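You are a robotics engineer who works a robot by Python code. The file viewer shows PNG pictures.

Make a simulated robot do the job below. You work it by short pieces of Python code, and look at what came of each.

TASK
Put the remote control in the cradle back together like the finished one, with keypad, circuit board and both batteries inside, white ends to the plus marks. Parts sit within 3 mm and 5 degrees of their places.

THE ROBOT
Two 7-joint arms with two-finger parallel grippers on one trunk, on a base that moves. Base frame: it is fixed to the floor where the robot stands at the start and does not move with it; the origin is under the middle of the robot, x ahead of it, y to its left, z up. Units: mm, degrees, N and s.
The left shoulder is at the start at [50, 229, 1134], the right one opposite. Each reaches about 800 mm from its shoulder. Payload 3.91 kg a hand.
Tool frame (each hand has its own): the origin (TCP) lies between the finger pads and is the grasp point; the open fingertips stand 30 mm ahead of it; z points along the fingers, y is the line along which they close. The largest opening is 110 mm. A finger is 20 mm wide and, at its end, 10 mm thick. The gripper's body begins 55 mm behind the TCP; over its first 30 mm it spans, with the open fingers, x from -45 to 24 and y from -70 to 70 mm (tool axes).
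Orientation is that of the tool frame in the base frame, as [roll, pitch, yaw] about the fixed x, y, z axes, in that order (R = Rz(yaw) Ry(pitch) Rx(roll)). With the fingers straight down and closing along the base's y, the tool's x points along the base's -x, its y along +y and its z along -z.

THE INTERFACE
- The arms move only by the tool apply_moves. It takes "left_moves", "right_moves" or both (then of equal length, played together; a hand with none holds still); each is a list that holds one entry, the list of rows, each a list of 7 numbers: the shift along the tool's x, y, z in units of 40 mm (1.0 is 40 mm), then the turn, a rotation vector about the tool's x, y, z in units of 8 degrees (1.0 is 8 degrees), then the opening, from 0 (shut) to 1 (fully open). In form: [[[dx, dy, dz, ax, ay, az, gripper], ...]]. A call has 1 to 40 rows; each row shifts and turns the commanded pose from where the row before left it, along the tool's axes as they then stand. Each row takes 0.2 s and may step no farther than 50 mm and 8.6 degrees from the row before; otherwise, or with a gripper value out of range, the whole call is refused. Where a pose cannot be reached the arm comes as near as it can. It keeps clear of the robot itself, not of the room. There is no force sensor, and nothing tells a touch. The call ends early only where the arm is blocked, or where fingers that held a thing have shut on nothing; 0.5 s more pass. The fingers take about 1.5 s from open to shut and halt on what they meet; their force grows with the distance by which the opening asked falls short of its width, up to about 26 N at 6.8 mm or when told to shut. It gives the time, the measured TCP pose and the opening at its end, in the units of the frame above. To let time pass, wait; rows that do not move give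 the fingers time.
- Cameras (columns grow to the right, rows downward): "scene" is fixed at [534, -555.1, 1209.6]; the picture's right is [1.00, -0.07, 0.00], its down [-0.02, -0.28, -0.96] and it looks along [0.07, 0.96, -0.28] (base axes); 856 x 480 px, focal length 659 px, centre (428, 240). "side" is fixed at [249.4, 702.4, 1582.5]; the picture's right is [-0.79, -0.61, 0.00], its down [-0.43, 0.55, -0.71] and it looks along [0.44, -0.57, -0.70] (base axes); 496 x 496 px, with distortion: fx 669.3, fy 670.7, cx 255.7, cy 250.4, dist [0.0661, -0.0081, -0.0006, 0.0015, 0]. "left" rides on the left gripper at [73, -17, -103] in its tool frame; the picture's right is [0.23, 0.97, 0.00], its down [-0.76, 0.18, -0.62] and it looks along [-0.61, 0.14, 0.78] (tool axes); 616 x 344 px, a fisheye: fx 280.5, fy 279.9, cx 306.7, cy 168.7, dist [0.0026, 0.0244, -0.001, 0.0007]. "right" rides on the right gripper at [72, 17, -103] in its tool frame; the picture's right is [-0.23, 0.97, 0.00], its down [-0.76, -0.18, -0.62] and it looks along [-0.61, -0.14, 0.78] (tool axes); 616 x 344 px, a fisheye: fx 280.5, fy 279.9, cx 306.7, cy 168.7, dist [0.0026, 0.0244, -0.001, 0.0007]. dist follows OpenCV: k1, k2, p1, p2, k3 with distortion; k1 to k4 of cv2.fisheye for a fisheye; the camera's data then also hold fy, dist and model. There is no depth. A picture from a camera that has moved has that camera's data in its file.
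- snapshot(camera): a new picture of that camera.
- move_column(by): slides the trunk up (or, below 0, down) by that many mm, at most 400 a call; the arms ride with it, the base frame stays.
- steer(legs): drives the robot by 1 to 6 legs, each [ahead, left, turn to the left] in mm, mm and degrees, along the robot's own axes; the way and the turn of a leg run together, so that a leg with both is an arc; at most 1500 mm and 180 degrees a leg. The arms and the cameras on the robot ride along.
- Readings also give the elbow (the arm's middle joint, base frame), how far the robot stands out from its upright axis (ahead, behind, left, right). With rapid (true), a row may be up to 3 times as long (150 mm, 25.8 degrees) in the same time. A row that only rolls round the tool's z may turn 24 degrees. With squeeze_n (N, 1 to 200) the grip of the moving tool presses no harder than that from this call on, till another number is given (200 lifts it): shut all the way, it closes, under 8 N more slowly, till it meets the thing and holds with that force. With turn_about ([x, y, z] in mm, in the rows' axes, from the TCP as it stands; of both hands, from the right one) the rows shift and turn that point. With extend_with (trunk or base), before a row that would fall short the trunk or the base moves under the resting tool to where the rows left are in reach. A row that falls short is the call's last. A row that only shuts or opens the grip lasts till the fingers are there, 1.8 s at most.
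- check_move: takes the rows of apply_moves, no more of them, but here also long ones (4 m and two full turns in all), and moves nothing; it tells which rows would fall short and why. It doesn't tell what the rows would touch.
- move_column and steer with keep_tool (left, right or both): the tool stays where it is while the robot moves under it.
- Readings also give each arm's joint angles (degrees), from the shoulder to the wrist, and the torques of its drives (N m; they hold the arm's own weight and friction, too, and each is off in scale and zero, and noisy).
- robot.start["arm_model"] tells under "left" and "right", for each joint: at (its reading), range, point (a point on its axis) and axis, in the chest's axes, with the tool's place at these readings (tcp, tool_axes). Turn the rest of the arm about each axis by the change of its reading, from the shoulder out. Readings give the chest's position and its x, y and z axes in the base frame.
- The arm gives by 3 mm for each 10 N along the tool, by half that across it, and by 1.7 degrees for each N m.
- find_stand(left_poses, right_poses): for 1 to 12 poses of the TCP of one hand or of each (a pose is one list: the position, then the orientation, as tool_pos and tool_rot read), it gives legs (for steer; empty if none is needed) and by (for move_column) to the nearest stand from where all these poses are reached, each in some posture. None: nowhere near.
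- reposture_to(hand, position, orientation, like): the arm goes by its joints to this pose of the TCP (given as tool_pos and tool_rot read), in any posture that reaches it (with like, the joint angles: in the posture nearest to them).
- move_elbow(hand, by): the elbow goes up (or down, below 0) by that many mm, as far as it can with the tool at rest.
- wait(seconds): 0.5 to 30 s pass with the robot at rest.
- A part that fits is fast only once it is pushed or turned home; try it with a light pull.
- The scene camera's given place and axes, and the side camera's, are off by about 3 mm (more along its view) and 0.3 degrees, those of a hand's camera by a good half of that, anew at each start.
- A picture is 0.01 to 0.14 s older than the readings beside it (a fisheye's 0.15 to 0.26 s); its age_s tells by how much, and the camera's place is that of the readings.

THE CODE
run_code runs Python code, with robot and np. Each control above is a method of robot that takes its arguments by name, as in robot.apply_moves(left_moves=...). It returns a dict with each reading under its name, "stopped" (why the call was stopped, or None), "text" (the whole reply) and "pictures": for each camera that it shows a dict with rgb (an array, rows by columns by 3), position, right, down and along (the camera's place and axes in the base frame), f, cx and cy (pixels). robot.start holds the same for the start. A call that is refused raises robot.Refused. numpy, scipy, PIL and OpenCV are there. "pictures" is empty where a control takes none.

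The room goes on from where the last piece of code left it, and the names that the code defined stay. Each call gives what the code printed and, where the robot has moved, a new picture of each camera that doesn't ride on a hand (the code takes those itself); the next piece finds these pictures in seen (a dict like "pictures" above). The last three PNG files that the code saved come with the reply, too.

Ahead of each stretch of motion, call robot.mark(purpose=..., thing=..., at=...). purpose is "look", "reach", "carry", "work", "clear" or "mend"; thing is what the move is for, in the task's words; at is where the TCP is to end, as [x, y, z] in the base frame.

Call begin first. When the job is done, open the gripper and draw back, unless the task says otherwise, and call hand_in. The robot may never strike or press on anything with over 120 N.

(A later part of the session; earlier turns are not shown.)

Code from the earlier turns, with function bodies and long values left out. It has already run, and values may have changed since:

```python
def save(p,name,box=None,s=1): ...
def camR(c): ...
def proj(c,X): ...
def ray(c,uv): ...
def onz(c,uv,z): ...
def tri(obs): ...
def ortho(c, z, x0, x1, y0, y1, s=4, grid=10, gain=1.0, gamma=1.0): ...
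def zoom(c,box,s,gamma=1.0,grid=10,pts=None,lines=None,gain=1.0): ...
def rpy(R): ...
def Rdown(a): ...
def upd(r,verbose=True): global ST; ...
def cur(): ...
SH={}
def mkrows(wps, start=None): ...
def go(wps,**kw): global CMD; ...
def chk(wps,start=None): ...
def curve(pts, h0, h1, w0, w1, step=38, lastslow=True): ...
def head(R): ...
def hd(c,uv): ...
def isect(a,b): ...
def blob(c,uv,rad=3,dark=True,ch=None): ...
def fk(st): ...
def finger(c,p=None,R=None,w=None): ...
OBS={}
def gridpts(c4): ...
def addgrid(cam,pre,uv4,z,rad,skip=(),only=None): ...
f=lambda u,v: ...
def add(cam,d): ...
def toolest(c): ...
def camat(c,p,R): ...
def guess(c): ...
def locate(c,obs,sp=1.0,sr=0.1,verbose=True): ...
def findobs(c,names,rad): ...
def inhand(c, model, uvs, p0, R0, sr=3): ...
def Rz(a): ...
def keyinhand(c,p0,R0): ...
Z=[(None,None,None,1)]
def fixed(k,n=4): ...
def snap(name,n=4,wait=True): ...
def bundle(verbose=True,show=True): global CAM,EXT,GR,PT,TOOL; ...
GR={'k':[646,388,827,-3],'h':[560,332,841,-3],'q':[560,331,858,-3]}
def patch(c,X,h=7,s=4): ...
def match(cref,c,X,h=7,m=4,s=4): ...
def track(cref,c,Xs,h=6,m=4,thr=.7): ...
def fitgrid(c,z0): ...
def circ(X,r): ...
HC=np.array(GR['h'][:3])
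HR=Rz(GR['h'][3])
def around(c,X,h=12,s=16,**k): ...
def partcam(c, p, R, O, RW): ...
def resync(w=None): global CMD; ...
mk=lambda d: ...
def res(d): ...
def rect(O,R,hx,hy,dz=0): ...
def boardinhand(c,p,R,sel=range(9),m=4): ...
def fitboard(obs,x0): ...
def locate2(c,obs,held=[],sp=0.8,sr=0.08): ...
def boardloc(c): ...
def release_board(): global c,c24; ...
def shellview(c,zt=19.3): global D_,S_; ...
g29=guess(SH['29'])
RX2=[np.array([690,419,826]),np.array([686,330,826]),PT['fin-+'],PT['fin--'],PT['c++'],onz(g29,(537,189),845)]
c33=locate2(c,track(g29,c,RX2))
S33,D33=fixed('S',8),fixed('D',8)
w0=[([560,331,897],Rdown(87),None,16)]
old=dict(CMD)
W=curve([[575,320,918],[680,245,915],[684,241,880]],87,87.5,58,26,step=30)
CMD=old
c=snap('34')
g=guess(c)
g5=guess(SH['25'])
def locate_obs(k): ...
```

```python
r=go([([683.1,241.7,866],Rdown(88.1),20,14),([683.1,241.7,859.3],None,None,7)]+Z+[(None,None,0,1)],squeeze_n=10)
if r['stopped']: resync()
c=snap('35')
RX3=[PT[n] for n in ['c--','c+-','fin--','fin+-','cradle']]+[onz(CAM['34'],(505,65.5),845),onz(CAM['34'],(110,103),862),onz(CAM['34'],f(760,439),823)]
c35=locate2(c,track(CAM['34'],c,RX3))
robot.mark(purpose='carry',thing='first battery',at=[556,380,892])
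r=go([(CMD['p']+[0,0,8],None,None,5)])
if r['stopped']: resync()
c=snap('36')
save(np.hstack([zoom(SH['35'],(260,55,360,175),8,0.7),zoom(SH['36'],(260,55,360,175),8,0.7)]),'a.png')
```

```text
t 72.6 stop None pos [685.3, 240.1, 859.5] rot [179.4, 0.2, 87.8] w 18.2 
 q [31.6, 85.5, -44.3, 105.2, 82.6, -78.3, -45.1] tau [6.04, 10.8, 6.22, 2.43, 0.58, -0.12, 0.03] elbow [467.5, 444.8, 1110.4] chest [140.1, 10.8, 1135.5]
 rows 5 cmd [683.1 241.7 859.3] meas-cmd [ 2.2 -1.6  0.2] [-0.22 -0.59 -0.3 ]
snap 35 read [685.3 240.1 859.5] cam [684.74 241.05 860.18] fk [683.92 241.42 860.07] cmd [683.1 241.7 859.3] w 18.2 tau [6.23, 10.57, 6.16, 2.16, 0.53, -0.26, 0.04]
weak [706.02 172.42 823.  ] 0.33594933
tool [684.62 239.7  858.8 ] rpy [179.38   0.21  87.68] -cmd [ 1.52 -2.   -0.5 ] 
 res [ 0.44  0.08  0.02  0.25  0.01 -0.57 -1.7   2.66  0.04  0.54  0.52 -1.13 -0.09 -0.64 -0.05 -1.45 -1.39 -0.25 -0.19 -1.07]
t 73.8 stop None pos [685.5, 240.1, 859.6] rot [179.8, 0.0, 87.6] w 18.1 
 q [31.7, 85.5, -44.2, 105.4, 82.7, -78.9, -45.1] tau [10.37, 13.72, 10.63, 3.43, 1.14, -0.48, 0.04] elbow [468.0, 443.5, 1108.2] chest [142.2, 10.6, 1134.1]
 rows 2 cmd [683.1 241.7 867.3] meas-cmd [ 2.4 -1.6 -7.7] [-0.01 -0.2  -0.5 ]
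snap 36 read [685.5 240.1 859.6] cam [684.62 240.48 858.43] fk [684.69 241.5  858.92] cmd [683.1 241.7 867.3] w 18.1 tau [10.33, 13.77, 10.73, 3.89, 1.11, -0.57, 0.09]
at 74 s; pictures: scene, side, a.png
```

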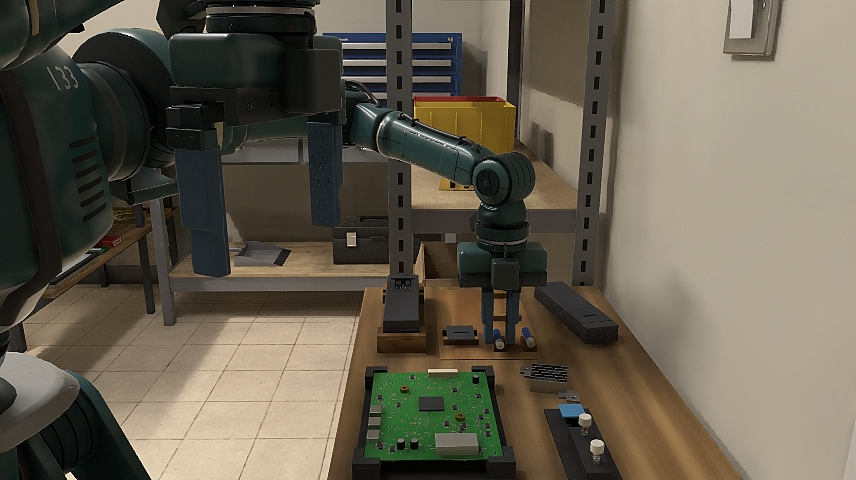

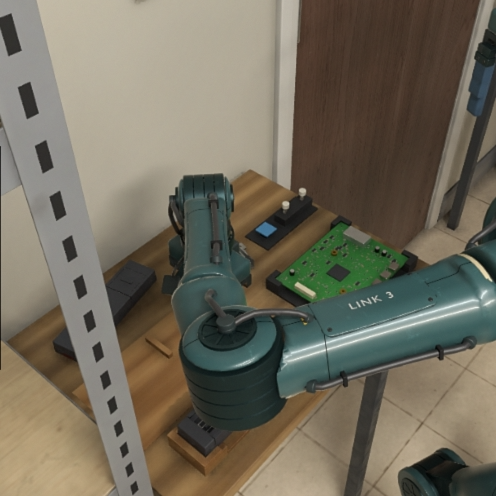

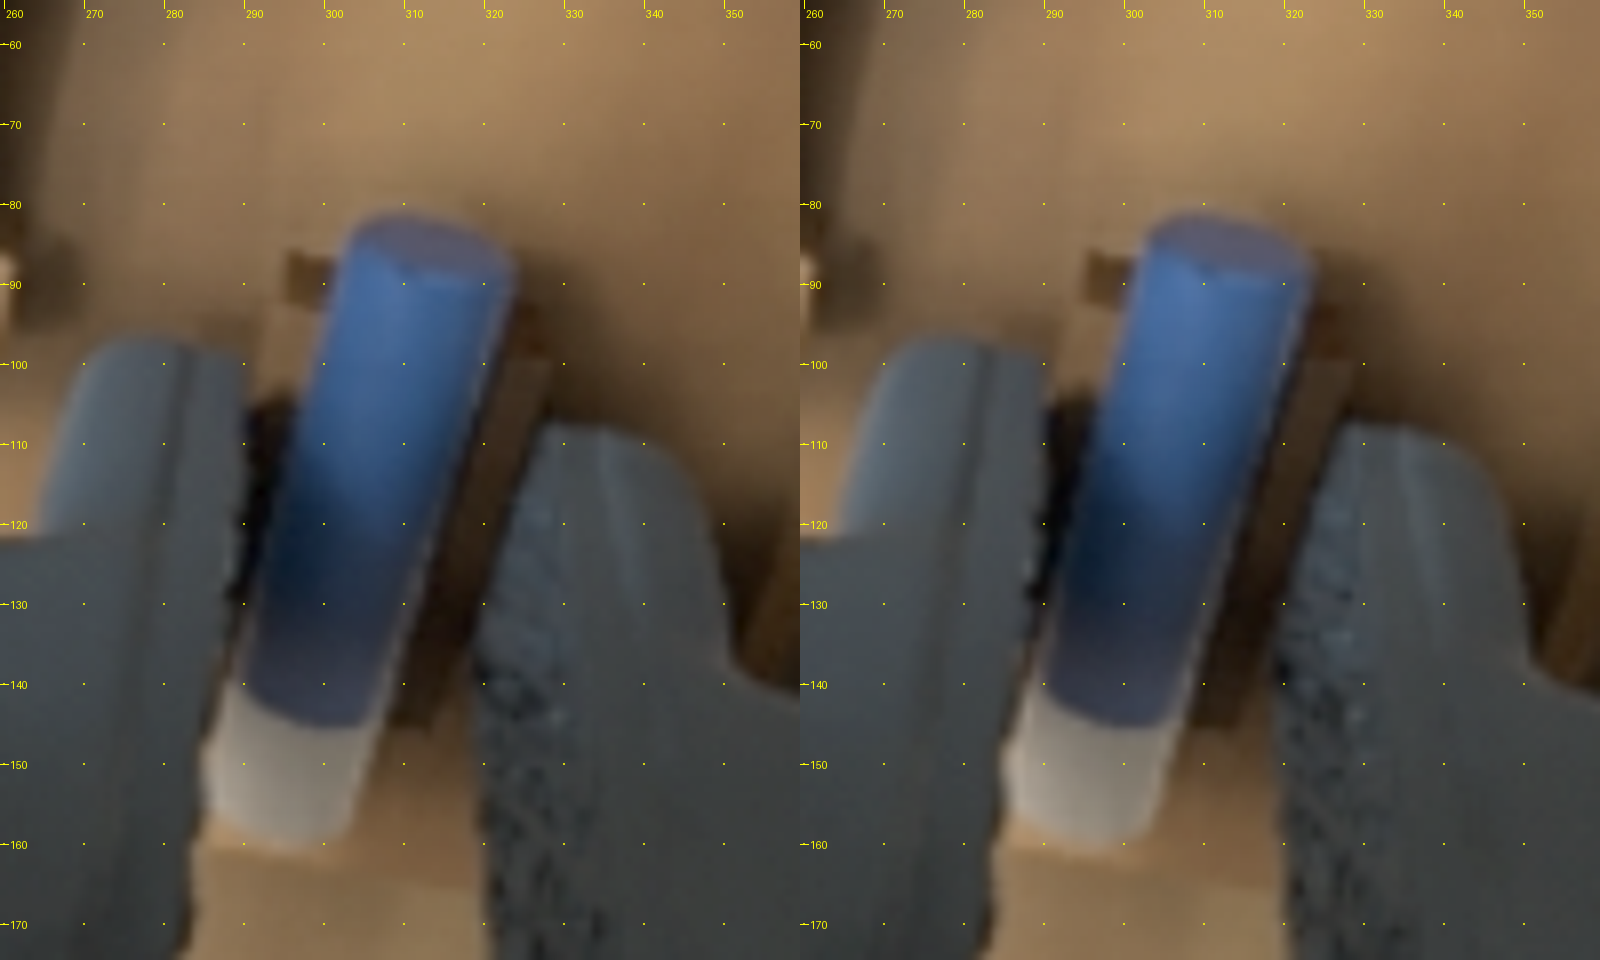

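```python
robot.mark(purpose='mend',thing='first battery',at=[684,240,860.5])
r=go([([683.4,241.7,860.8],None,None,4)]+Z+[(None,None,23,1)])
if r['stopped']: resync(23)
RX3=RX3[:-1]
c=snap('37'); c37=locate2(c,track(CAM['34'],c,RX3))
print(tri([(CAM['34'],(324.8,82.3)),(c35,(328.3,99.3)),(CAM['29'],(431,198))][:2]))
print('width check',[np.linalg.norm(onz(c35,(328.3,99.3),z)-onz(c35,(294.8,92.5),z)) for z in (828,830,832)])
print(tri([(CAM['25'],(303.5,79.5)),(CAM['34'],(312.8,125.3)),(c35,(313,146.3)),(CAM['S'],(506.5,345.3))]))
```

```text
t 75.5 stop None pos [683.2, 240.6, 861.0] rot [179.6, 0.3, 88.1] w 23.2 
 q [31.5, 85.8, -44.1, 105.6, 82.9, -78.4, -44.7] tau [7.26, 10.67, 7.05, 1.27, 0.0, -0.07, -0.01] elbow [466.0, 444.2, 1112.5] chest [140.3, 9.0, 1136.0]
 rows 4 cmd [683.4 241.7 860.8] meas-cmd [-0.2 -1.1  0.2] [-0.31 -0.39  0.  ]
snap 37 read [683.4 240.6 861.1] cam [682.8  240.66 861.33] fk [682.85 239.78 861.91] cmd [683.4 241.7 860.8] w 23.2 tau [7.07, 10.75, 6.85, 1.29, -0.03, 0.0, -0.04]
tool [683.02 239.13 860.32] rpy [179.61   0.24  87.99] -cmd [-0.38 -2.57 -0.48] 
 res [-0.15 -0.11  0.78  0.32  0.39 -0.4  -1.86  2.9  -0.07  0.44  0.01 -1.5  -0.02 -0.35 -0.   -1.52 -1.4  -0.42  0.14 -0.76]
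(array([693.59, 254.86, 831.63]), [array([ 0.4, -0.1]), array([-0.4,  0.1])])
width check [np.float64(17.65944187495499), np.float64(17.393554663698133), np.float64(17.127667452441276)]
(array([692.76, 224.12, 829.49]), [array([0.7, 0. ]), array([0.2, 0.4]), array([ 0.7, -0.3]), array([-0.,  0.])])
at 76 s; pictures: scene, side
```

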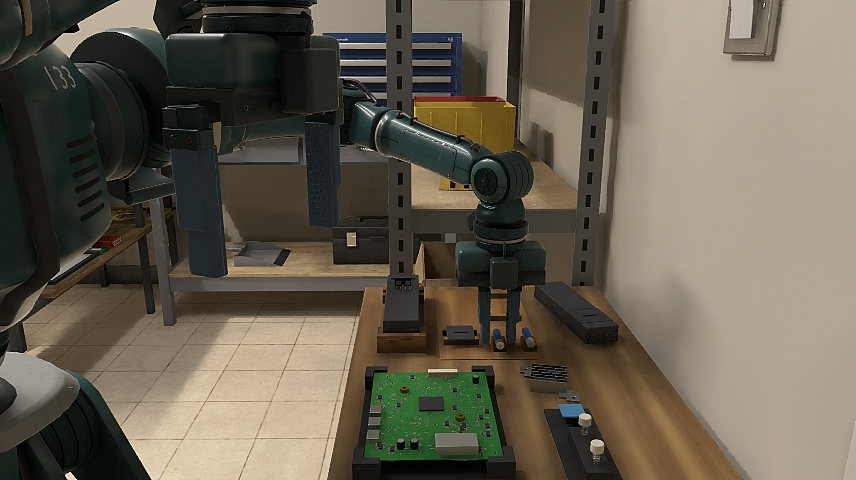

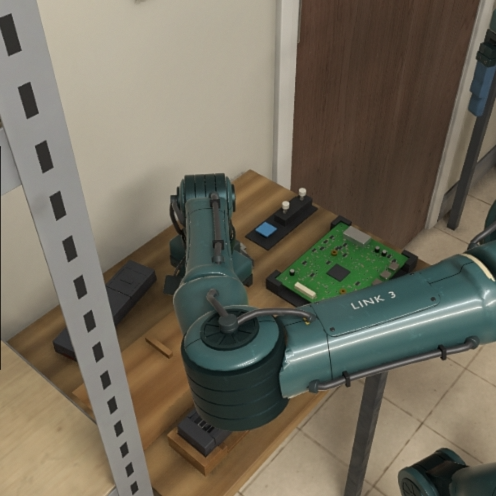

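```python
CMD['R']=c37['tR']
r=go([(CMD['p']+[.9,.3,0],Rdown(88),None,4),(None,None,14,1),(CMD['p']+[.9,.3,-1.2],None,None,4)]+Z+[(None,None,0,1)],squeeze_n=10)
if r['stopped']: resync()
c=snap('38'); c38=locate2(c,track(CAM['34'],c,RX3))
ims=[zoom(c,(260,55,360,175),8,0.7)]
if 8<c['w']<12:
    robot.mark(purpose='carry',thing='first battery',at=[556,380,892])
    r=go([(CMD['p']+[0,0,5],None,None,3)])
    if r['stopped']: resync()
    c=snap('39'); ims.append(zoom(c,(260,55,360,175),8,0.7))
save(np.hstack(ims),'a.png')
```

```text
t 77.7 stop None pos [684.3, 240.4, 860.2] rot [179.9, 0.0, 88.3] w 9.4 
 q [31.8, 85.0, -44.0, 105.0, 82.6, -79.5, -44.7] tau [6.2, 9.97, 6.02, 1.07, -0.06, -0.02, -0.05] elbow [469.4, 445.0, 1106.0] chest [140.0, 8.9, 1135.9]
 rows 5 cmd [684.3 242.  859.6] meas-cmd [ 0.  -1.6  0.6] [-0.  -0.1  0.3]
snap 38 read [684.3 240.4 860.2] cam [683.53 239.89 860.22] fk [683.46 239.46 861.57] cmd [684.3 242.  859.6] w 9.3 tau [6.09, 10.34, 6.03, 1.21, -0.11, 0.02, -0.03]
tool [683.99 239.08 860.14] rpy [179.97  -0.11  88.01] -cmd [-0.31 -2.92  0.54] 
 res [ 0.76  0.11 -0.42  0.19  0.64 -1.34 -4.47  6.58  0.43 -0.32  0.72 -1.28 -0.41  0.5   0.28 -1.04 -0.65  0.04  0.15 -0.28]
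t 78.9 stop None pos [683.8, 240.6, 864.0] rot [179.8, -0.1, 88.2] w 9.3 
 q [32.0, 85.3, -43.7, 105.3, 82.8, -79.9, -44.6] tau [7.42, 11.8, 7.22, 1.77, 0.06, -0.08, 0.01] elbow [469.6, 441.2, 1111.0] chest [140.3, 8.9, 1135.9]
 rows 2 cmd [684.3 242.  864.6] meas-cmd [-0.5 -1.4 -0.6] [ 0.09 -0.2   0.2 ]
snap 39 read [683.8 240.6 864.3] cam [684.57 240.7  864.22] fk [683.57 239.8  865.33] cmd [684.3 242.  864.6] w 9.3 tau [7.05, 11.45, 6.84, 1.32, -0.02, -0.01, -0.06]
at 79 s; pictures: scene, side, a.png
```

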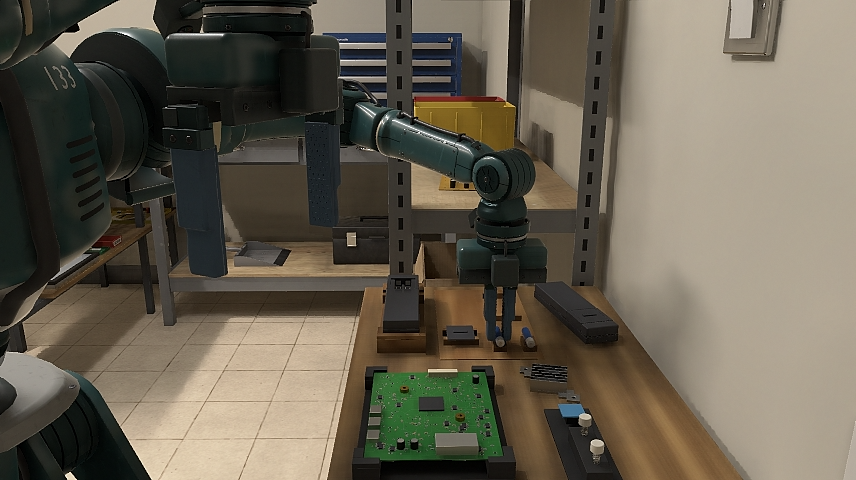

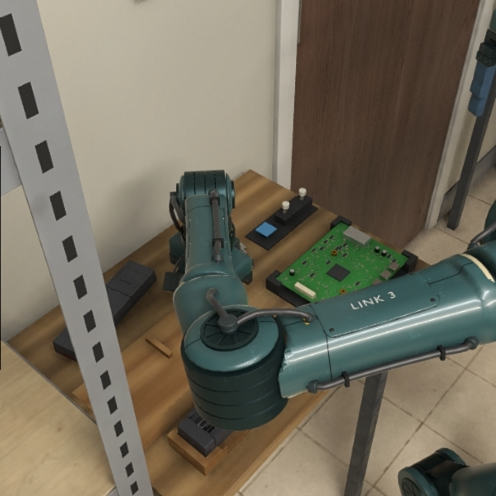

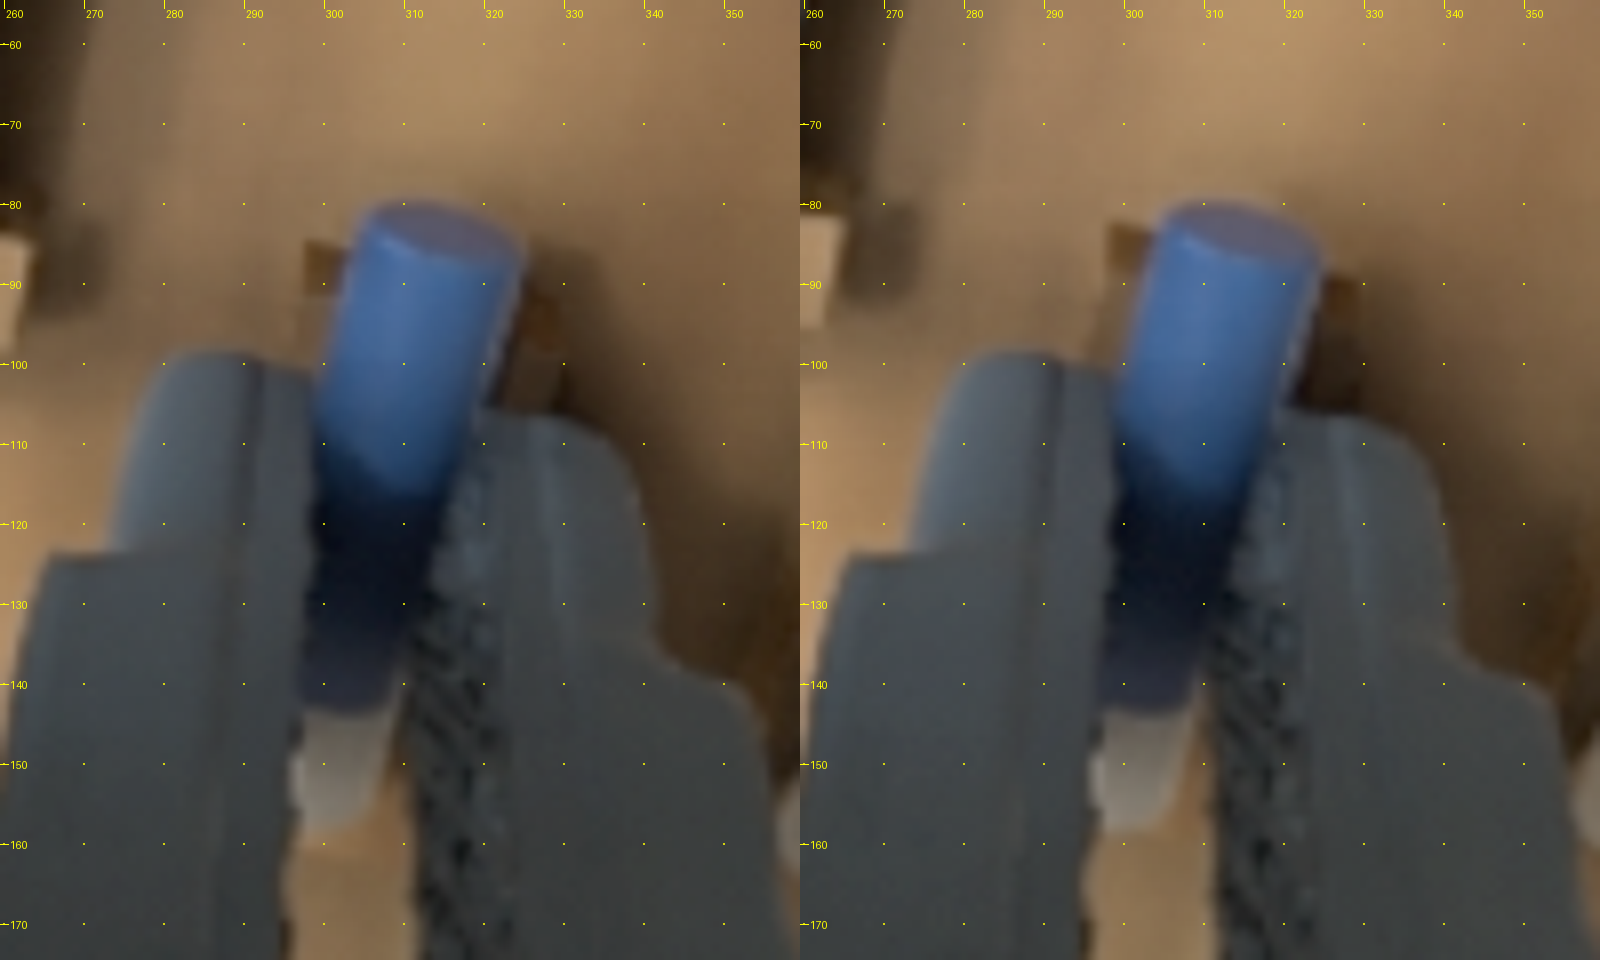

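```python
c33=locate2(SH['33'],track(CAM['29'],SH['33'],RX2))
H0=camat(SH['39'],np.zeros(3),np.eye(3))
print('blue end',onz(H0,(314.8,83.5),27.1),'band',onz(H0,(303,143.5),22),'white top',onz(H0,(300,158.3),22))
g6,g7=guess(SH['26']),guess(SH['27'])
for nm,a,b in [('plusA',(301.4,54),(309.8,47.7)),('plusB',(324.2,59.5),(337.9,54.5)),('cornerL',(269.3,73.8),(267.5,71.7)),('cornerR',(346,90.3),(365.5,94))]:
    print(nm,tri([(g6,a),(g7,b)]))
save(zoom(c33,(255,0,405,110),9,0.6),'a.png')
save(ortho(c33,862,530,595,340,410,s=14,gamma=.6,grid=5),'b.png')
save(zoom(D33,(172,385,252,460),12,0.6),'c.png')
```

```text
tool [559.45 329.73 880.66] rpy [-179.71   -0.2    86.85] -cmd [ 0.45 -1.97 -0.64] 
 res [-0.11  0.07 -0.28 -0.23 -0.03  0.39 -0.06  0.38  0.39 -0.18 -0.17 -0.02  0.   -2.52 -0.29 -0.14 -0.11 -0.91]
blue end [22.45 -0.46 27.1 ] band [-10.09   1.2   22.  ] white top [-20.02   1.78  22.  ]
plusA (array([822.34,  76.03, 849.63]), [array([-0.1, -0.1]), array([0.1, 0.2])])
plusB (array([809.27,  79.84, 839.75]), [array([-0.3, -0.7]), array([0.3, 0.8])])
cornerL (array([830.94,  61.77, 925.51]), [array([ 0.8, -0.6]), array([-1.6,  1.2])])
cornerR (array([793.85,  95.39, 842.67]), [array([ 0.1, -0.8]), array([-0.2,  1. ])])
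at 79 s; pictures: a.png, b.png, c.png
```

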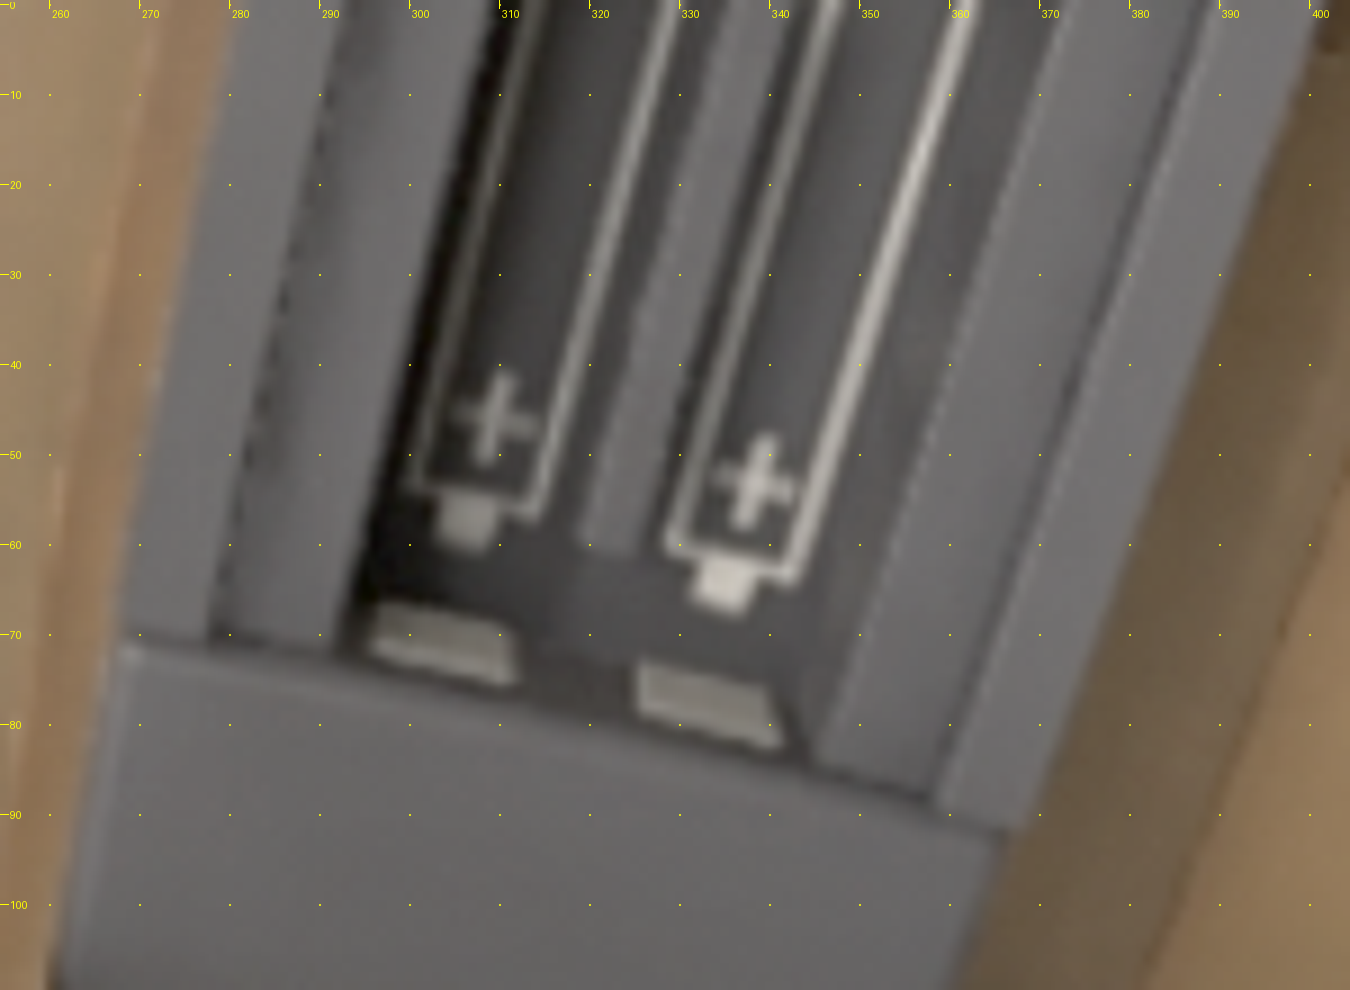

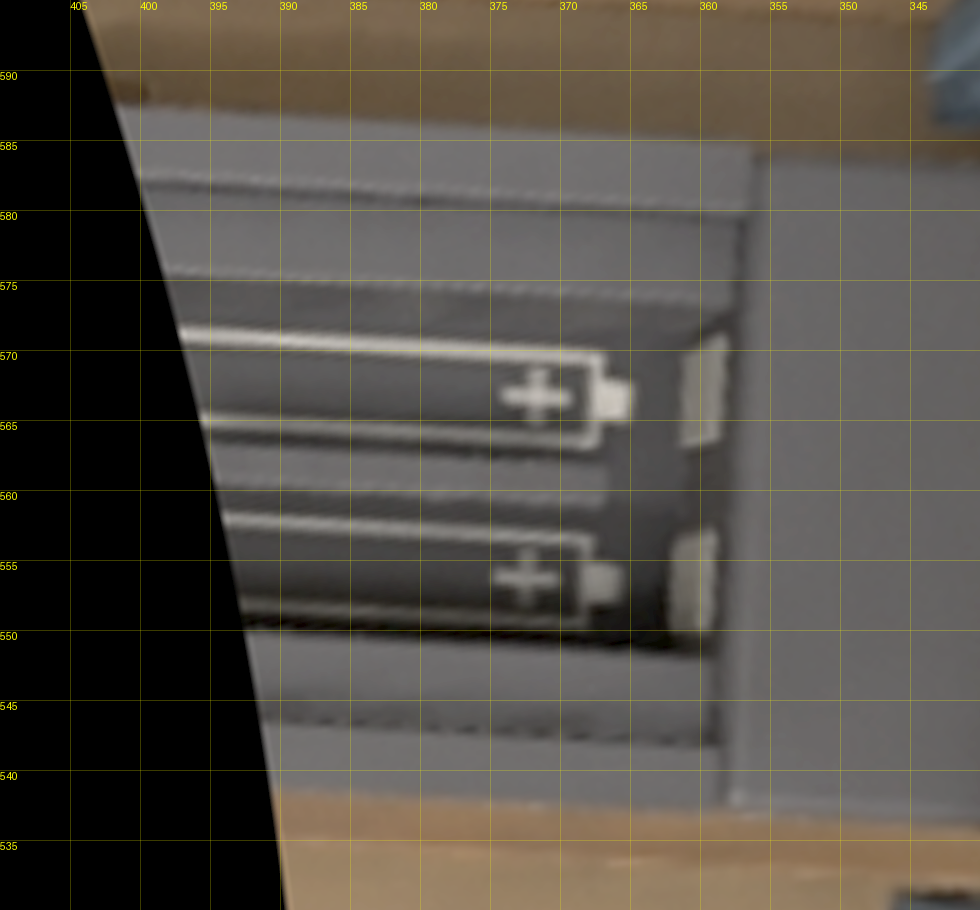

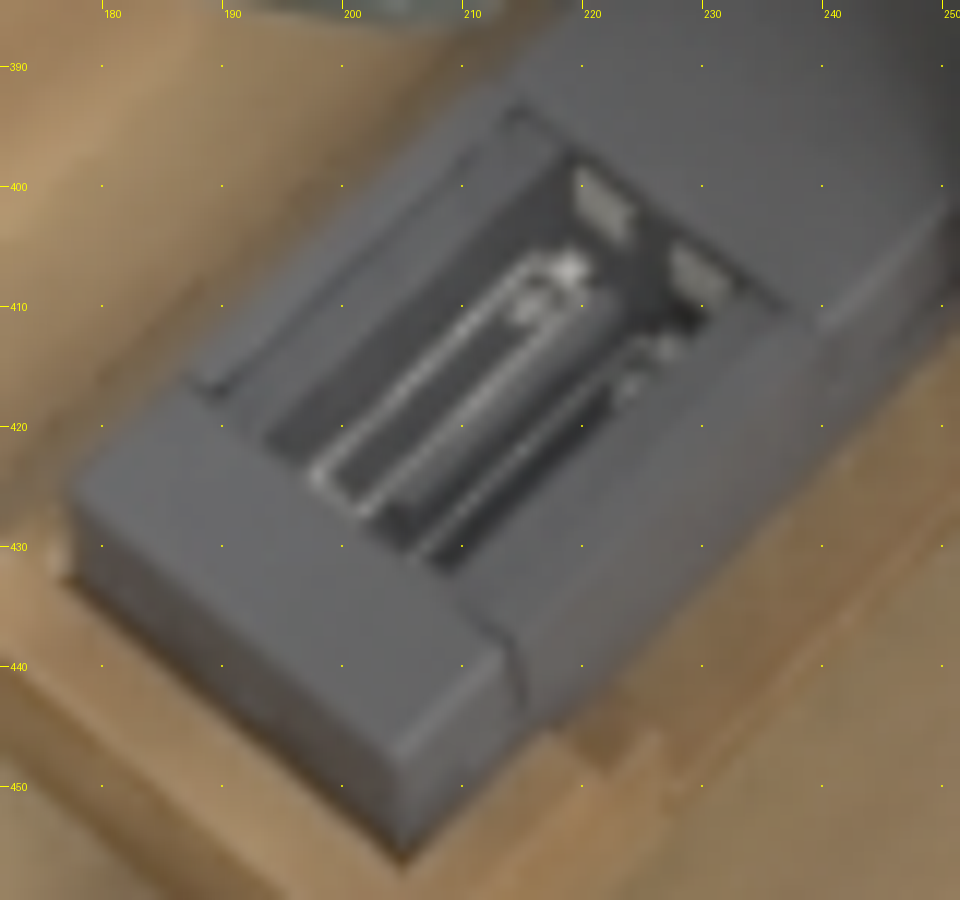

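```python
W=curve([[680,246,892],[590,345,922],[554.9,382.4,898]],88,86.8,0,0,step=17)
r=go(W)
if r['stopped']: resync()
c=snap('40'); save(c,'a.png',s=2.4)
c40=locate2(c,track(CAM['29'],c,RX2[:3]))
save(zoom(c40,(245,35,385,175),8,0.6),'b.png')
```

```text
t 82.2 stop None pos [555.5, 380.5, 898.1] rot [-179.9, 0.0, 86.6] w 9.3 
 q [37.2, 126.3, -72.8, 122.3, 102.3, -51.8, -68.6] tau [0.71, 10.55, 5.25, -1.21, -0.02, -0.05, -0.01] elbow [332.0, 462.7, 1273.5] chest [140.5, 9.5, 1132.3]
 rows 12 cmd [554.9 382.4 898. ] meas-cmd [ 0.6 -1.9  0.1] [ 0.01  0.1  -0.2 ]
snap 40 read [556.  380.3 898.3] cam [555.57 380.4  898.61] fk [556.41 380.36 897.75] cmd [554.9 382.4 898. ] w 9.3 tau [0.18, 10.06, 5.08, -0.93, -0.05, -0.03, 0.0]
weak [690 419 826] 0.6949821
tool [555.93 379.18 898.25] rpy [-179.91   -0.02   86.54] -cmd [ 1.03 -3.22  0.25] 
 res [-0.07 -0.36 -0.1   0.63 -0.08 -1.46  0.04  0.05 -0.13 -0.67]
at 83 s; pictures: scene, side, a.png, b.png
```

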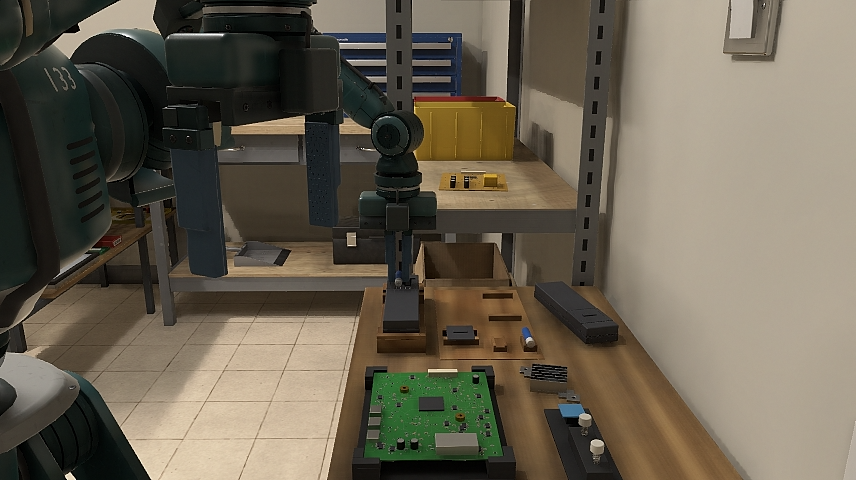

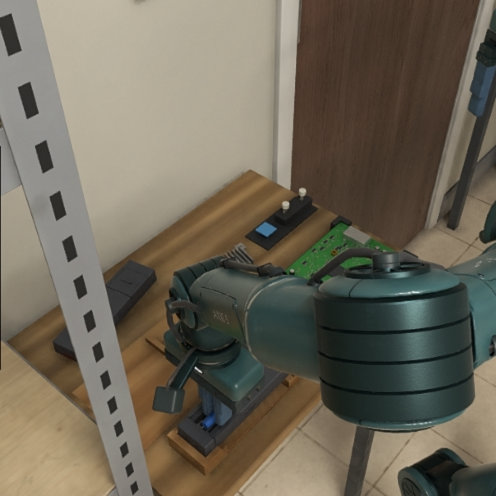

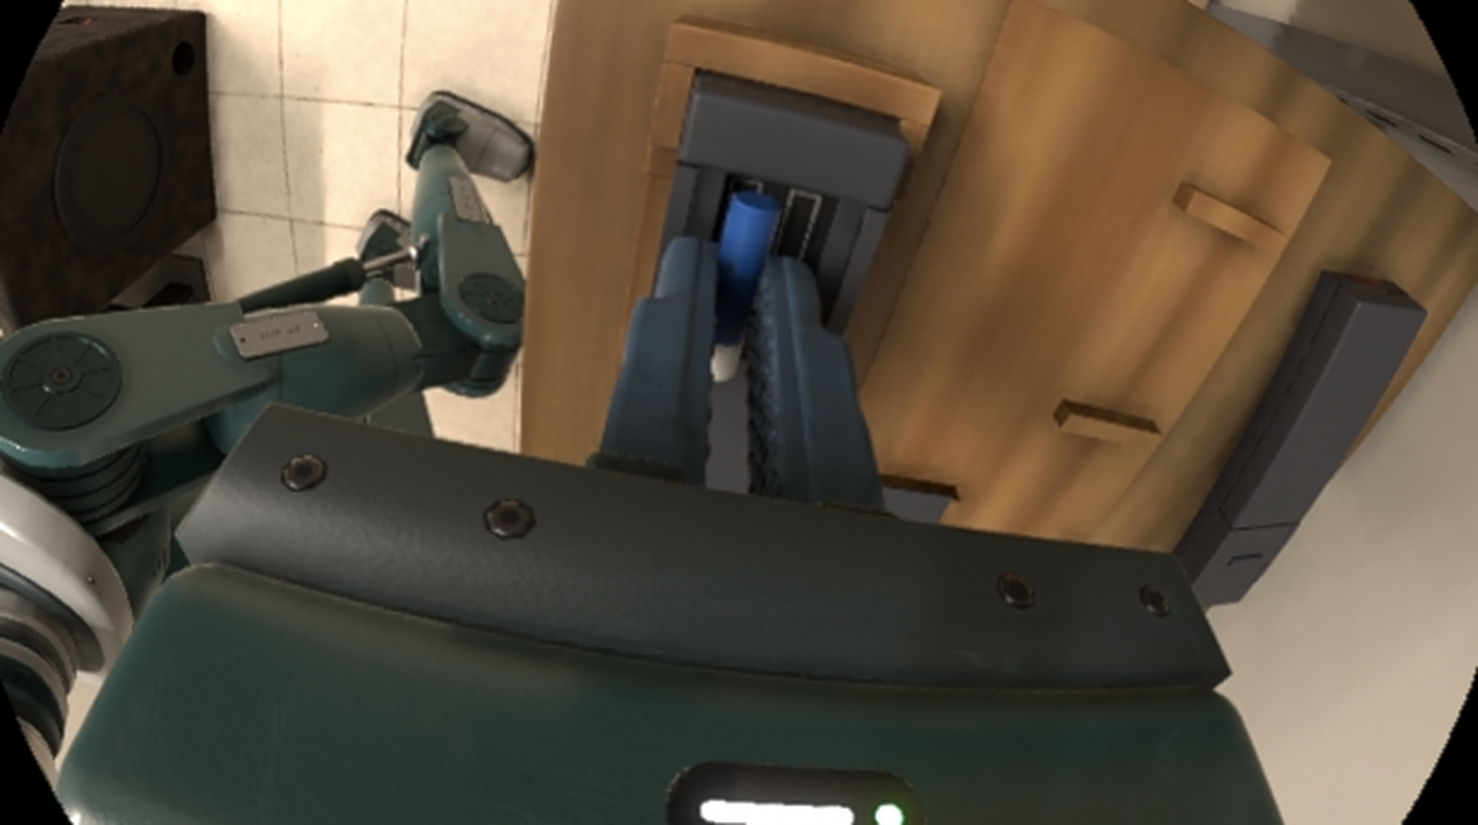

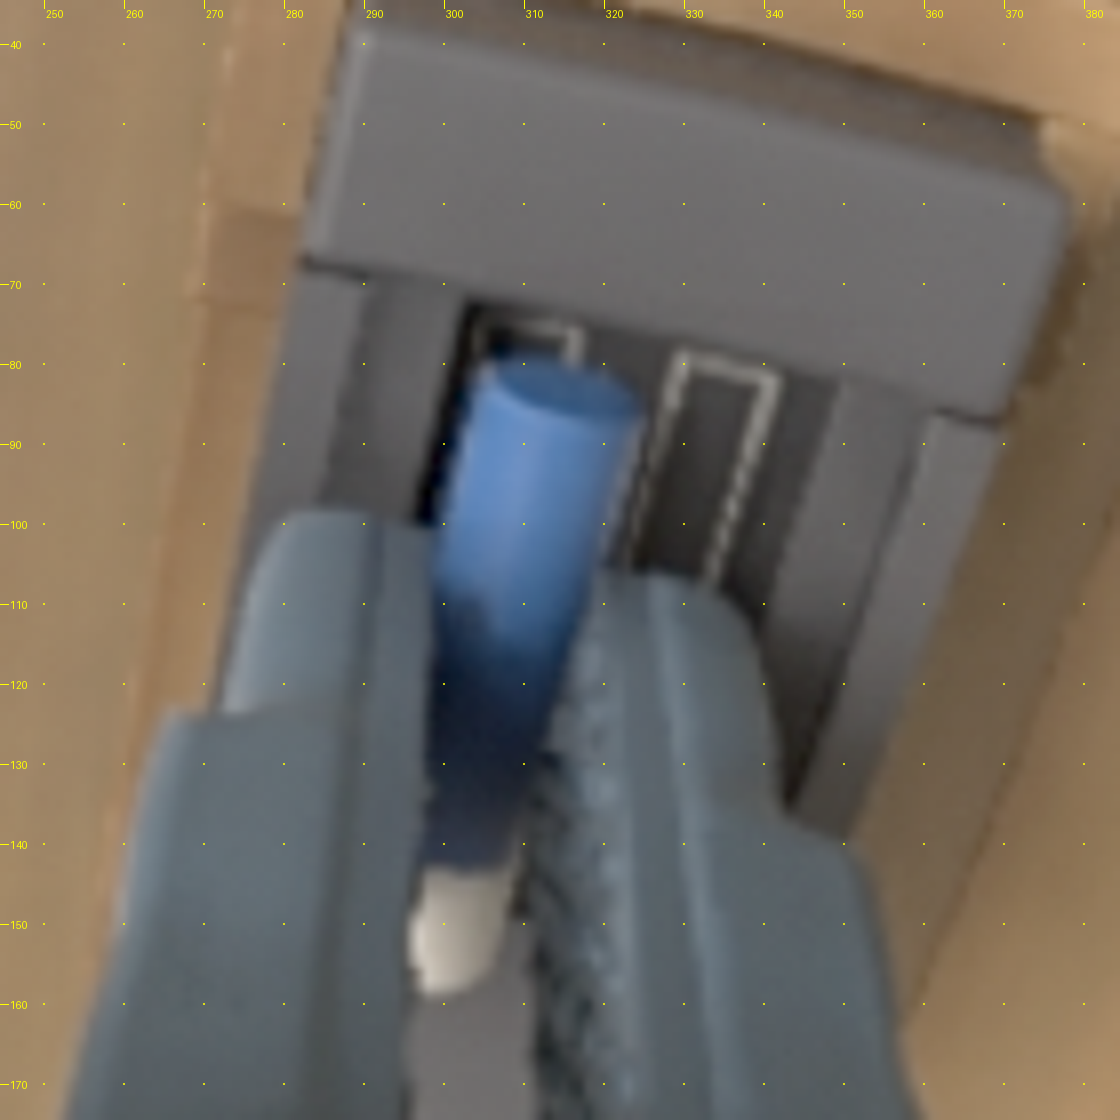

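```python
def loc(X): return HR.T@(np.array(X)-HC)*[1,1,0]+[0,0,X[2]]
for nm,uv,z in [('grooveL',(282,67.2),861.7),('grooveR',(369.7,87),861.7),('wallL',(302.2,72),861.5),('wallR',(350,82.3),861.5),('ledgeL',(297.5,94),860),('ledgeR',(343.5,100),860),('rimR',(360.5,86),862),('rimL',(289,74),862)]:
    print(nm,loc(onz(c40,uv,z)))
for nm,uv,z in [('in L',(268,70),861.7),('in R',(366,92),861.7),('in mid',(318,78),861.7),('ledgeL',(296,49),860),('ledgeR',(356,48),860),('plateL',(303,73.5),858),('plateR',(333,80.7),858)]:
    print(nm,loc(onz(c33,uv,z)))
print('battery ends',loc(c40['tp']+c40['tR']@[22.45,0,27.1]),loc(c40['tp']+c40['tR']@[-20,0,27.1]))
Dn=fixed('D',8);Sn=fixed('S',8)
def vc(X,R,r=5.2): t=np.linspace(0,2*np.pi,17); return X+np.stack([0*t,r*np.cos(t),r*np.sin(t)],1)@R.T
ln=[vc(c40['tp']+c40['tR']@[x,0,27.1],c40['tR']) for x in (22.45,-20)]
save(np.hstack([zoom(Dn,(180,395,240,455),12,0.6,lines=ln),zoom(Sn,(372,255,432,315),12,0.6,lines=ln)]),'a.png')
save(ortho(c40,862,530,595,370,430,s=14,gamma=.6,grid=5),'b.png')
```

```text
grooveL [-23.99  72.04 861.7 ]
grooveR [ 23.35  72.3  861.7 ]
wallL [-13.33  71.6  861.5 ]
wallR [ 12.31  72.01 861.5 ]
ledgeL [-12.96  58.15 860.  ]
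ledgeR [ 12.28  60.55 860.  ]
rimR [ 18.25  71.62 862.  ]
rimL [-19.75  69.21 862.  ]
in L [-23.62  25.99 861.7 ]
in R [ 22.81  26.2  861.7 ]
in mid [ -0.76  27.19 861.7 ]
ledgeL [-13.39  37.87 860.  ]
ledgeR [ 12.13  44.95 860.  ]
plateL [ -7.64  26.48 858.  ]
plateR [  6.85  26.34 858.  ]
battery ends [ -6.12  70.37 871.15] [ -6.39  27.92 871.14]
at 83 s; pictures: a.png, b.png
```

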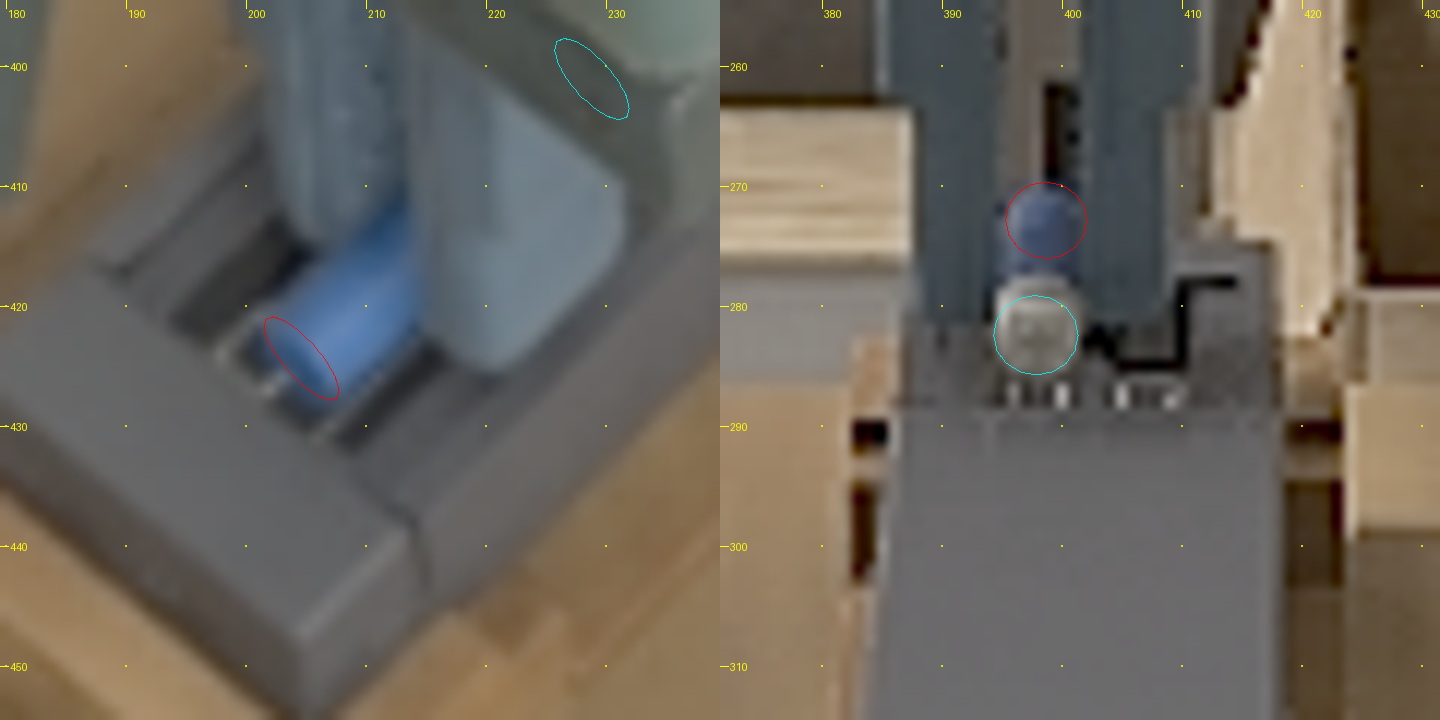

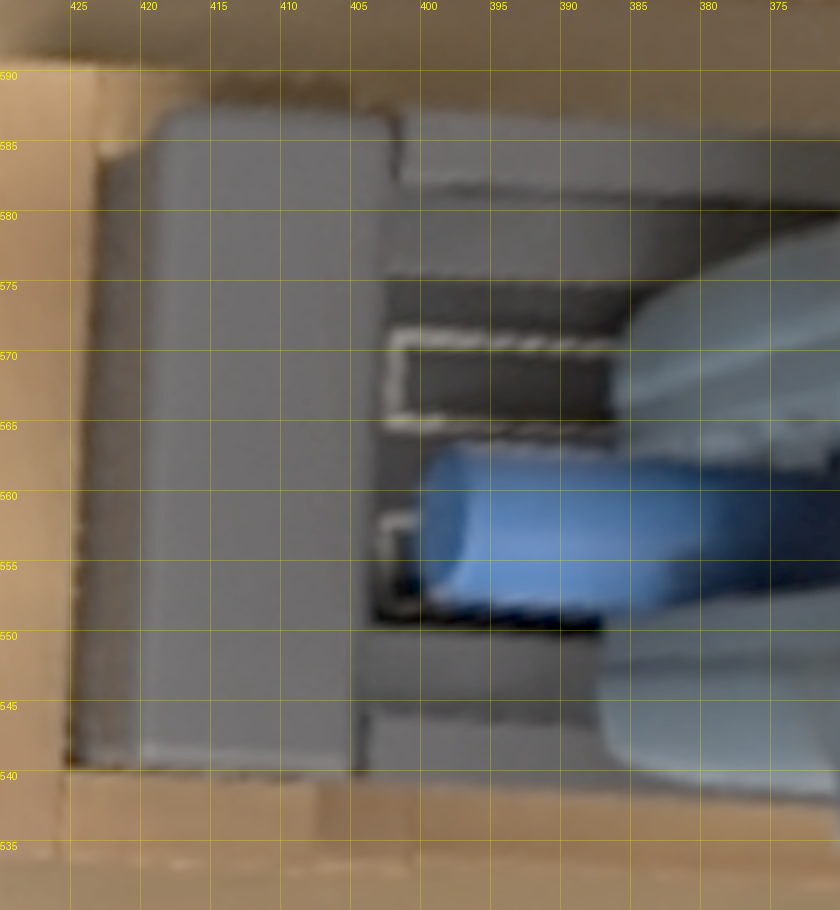

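```python
RX4=[onz(c40,uv,z) for uv,z in [((282,67.2),861.7),((369.7,87),861.7),((288,38),861.7),((377,60),861.7),(f(940,92),844),(f(678,22),844),(f(1185,200),826),(f(1065,415),826),(f(1345,280),845)]]
def batloc(c,xc):
    o=locate2(c,track(c40,c,RX4,h=4,m=3,thr=.8)); b=loc(o['tp']+o['tR']@[xc,-.2,27.1]); a=head(o['tR'])-90-GR['h'][3]; print('battery',b,'angle',a); return o,b,a
r=go([(CMD['p']+[-1.15,.25,-6.0],Rdown(87.1),None,3)])
if r['stopped']: resync()
c=snap('41'); c41,b,a=batloc(c,1.2)
save(zoom(c41,(245,35,385,175),7,0.6),'a.png')
```

```text
t 83.5 stop None pos [553.0, 381.0, 893.8] rot [180.0, -0.1, 87.1] w 9.3 
 q [37.0, 126.1, -73.5, 122.5, 101.7, -50.9, -67.6] tau [-0.55, 9.41, 3.56, -0.07, -0.05, -0.04, -0.02] elbow [331.0, 460.5, 1268.3] chest [140.4, 9.3, 1132.3]
 rows 3 cmd [553.75 382.65 892.  ] meas-cmd [-0.75 -1.65  1.8 ] [ 0.1  -0.01 -0.  ]
snap 41 read [553.1 381.4 893. ] cam [553.14 380.76 893.41] fk [553.75 380.62 892.07] cmd [553.75 382.65 892.  ] w 9.3 tau [0.01, 9.42, 4.88, -0.08, 0.03, 0.02, -0.01]
tool [554.12 379.57 892.98] rpy [-179.84   -0.11   87.05] -cmd [ 0.37 -3.08  0.98] 
 res [ 1.56  0.63  0.95  0.41 -0.13 -0.57  2.68 -0.56 -2.07 -0.4  -1.89  0.38 -1.45  0.25 -1.51 -1.05  1.33  1.28  0.99 -1.69  0.19  0.11  0.53 -0.67]
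battery [ -8.32  49.45 865.89] angle 0.14313554130989026
at 84 s; pictures: scene, side, a.png
```

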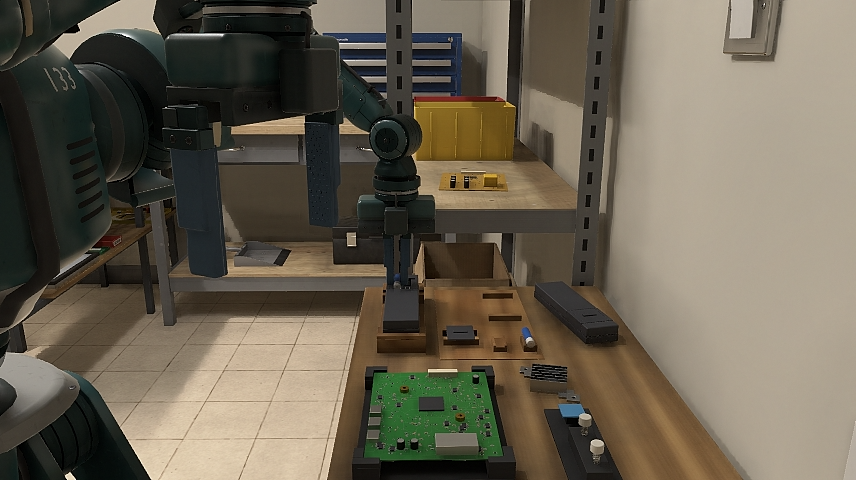

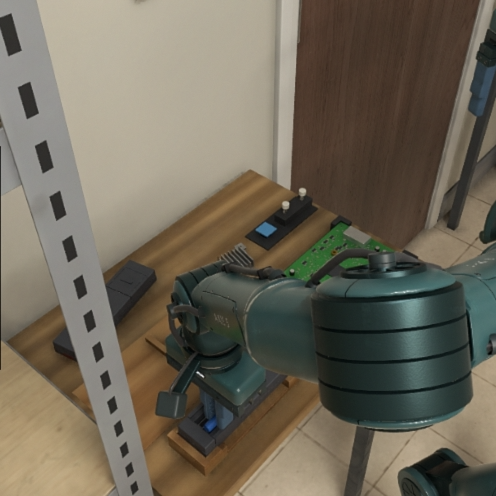

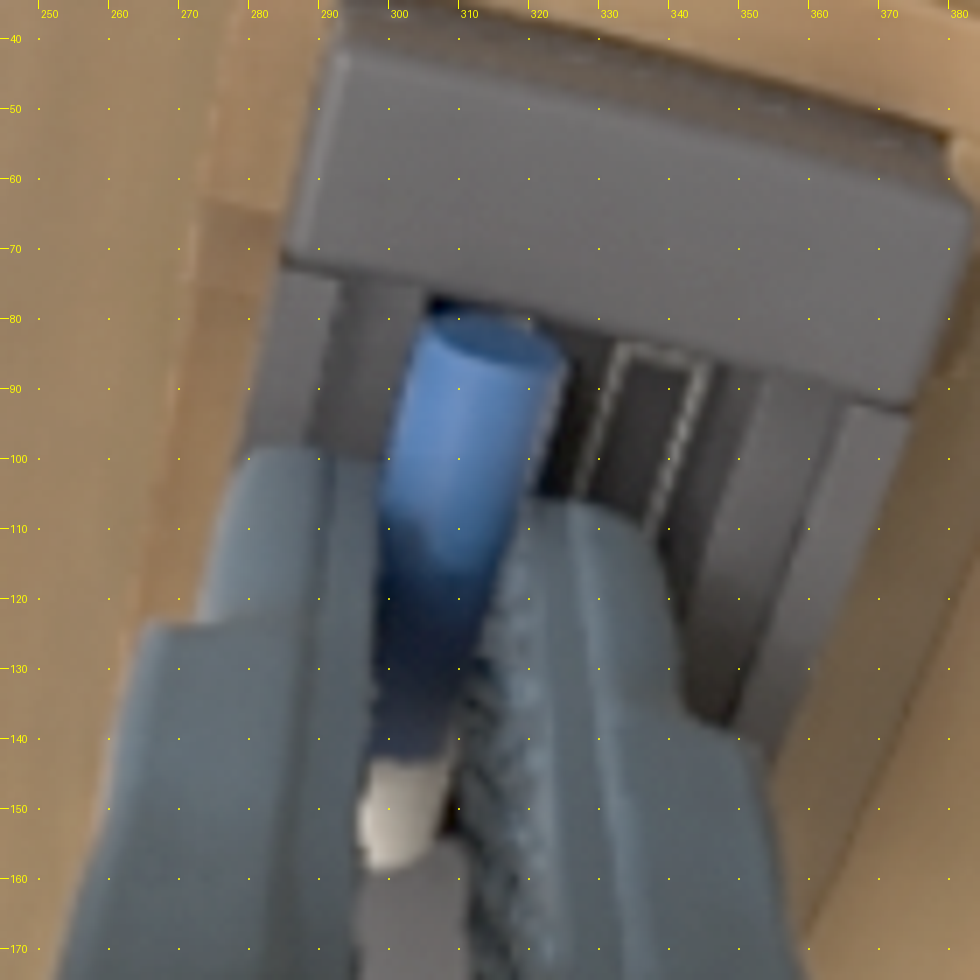

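```python
robot.mark(purpose='clear',thing='first battery',at=[554.5,380,893])
r=go([(None,None,16,1)])
if r['stopped']: resync()
c=snap('42'); c42,b,a=batloc(c,1.2)
def W_(x,y,z): return np.r_[(HC+HR@[x,y,0])[:2],z]
def batlines(x,z,y=49.2): return [vc(W_(x,y+s*21.2,z),Rdown(86.9)) for s in (1,-1)]
ln=batlines(-7.6,854.7)
save(np.hstack([zoom(c42,(265,55,375,175),7,0.6),zoom(c42,(265,55,375,175),7,0.6,lines=ln)]),'a.png')
Dn=fixed('D',6);Sn=fixed('S',6)
save(np.hstack([zoom(Dn,(180,395,240,455),12,0.6,lines=ln),zoom(Sn,(372,255,432,315),12,0.6,lines=ln)]),'b.png')
```

```text
t 84.6 stop None pos [553.1, 381.2, 893.0] rot [-179.9, -0.1, 87.1] w 16.2 
 q [36.9, 126.0, -73.6, 122.5, 101.5, -50.9, -67.5] tau [0.66, 10.99, 4.67, -0.66, 0.0, -0.02, -0.06] elbow [333.9, 465.2, 1268.1] chest [140.6, 9.4, 1132.2]
 rows 1 cmd [553.75 382.65 892.  ] meas-cmd [-0.65 -1.45  1.  ] [0.1  0.09 0.  ]
snap 42 read [553.1 381.3 893.1] cam [553.11 380.64 893.53] fk [553.72 380.62 892.07] cmd [553.75 382.65 892.  ] w 16.3 tau [0.77, 11.23, 4.79, -0.86, -0.07, -0.02, -0.04]
tool [554.1  379.38 892.91] rpy [-179.84   -0.1    87.04] -cmd [ 0.35 -3.27  0.91] 
 res [ 1.51  0.6   0.92  0.26 -0.16 -0.46  3.56 -0.83 -1.91 -0.28 -2.06  0.48 -1.53  0.39 -1.72 -1.34  1.39  1.53  0.98 -1.84  0.02  0.14  0.53 -0.85]
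battery [ -8.34  49.25 865.82] angle 0.12685986962986995
at 85 s; pictures: scene, side, a.png, b.png
```

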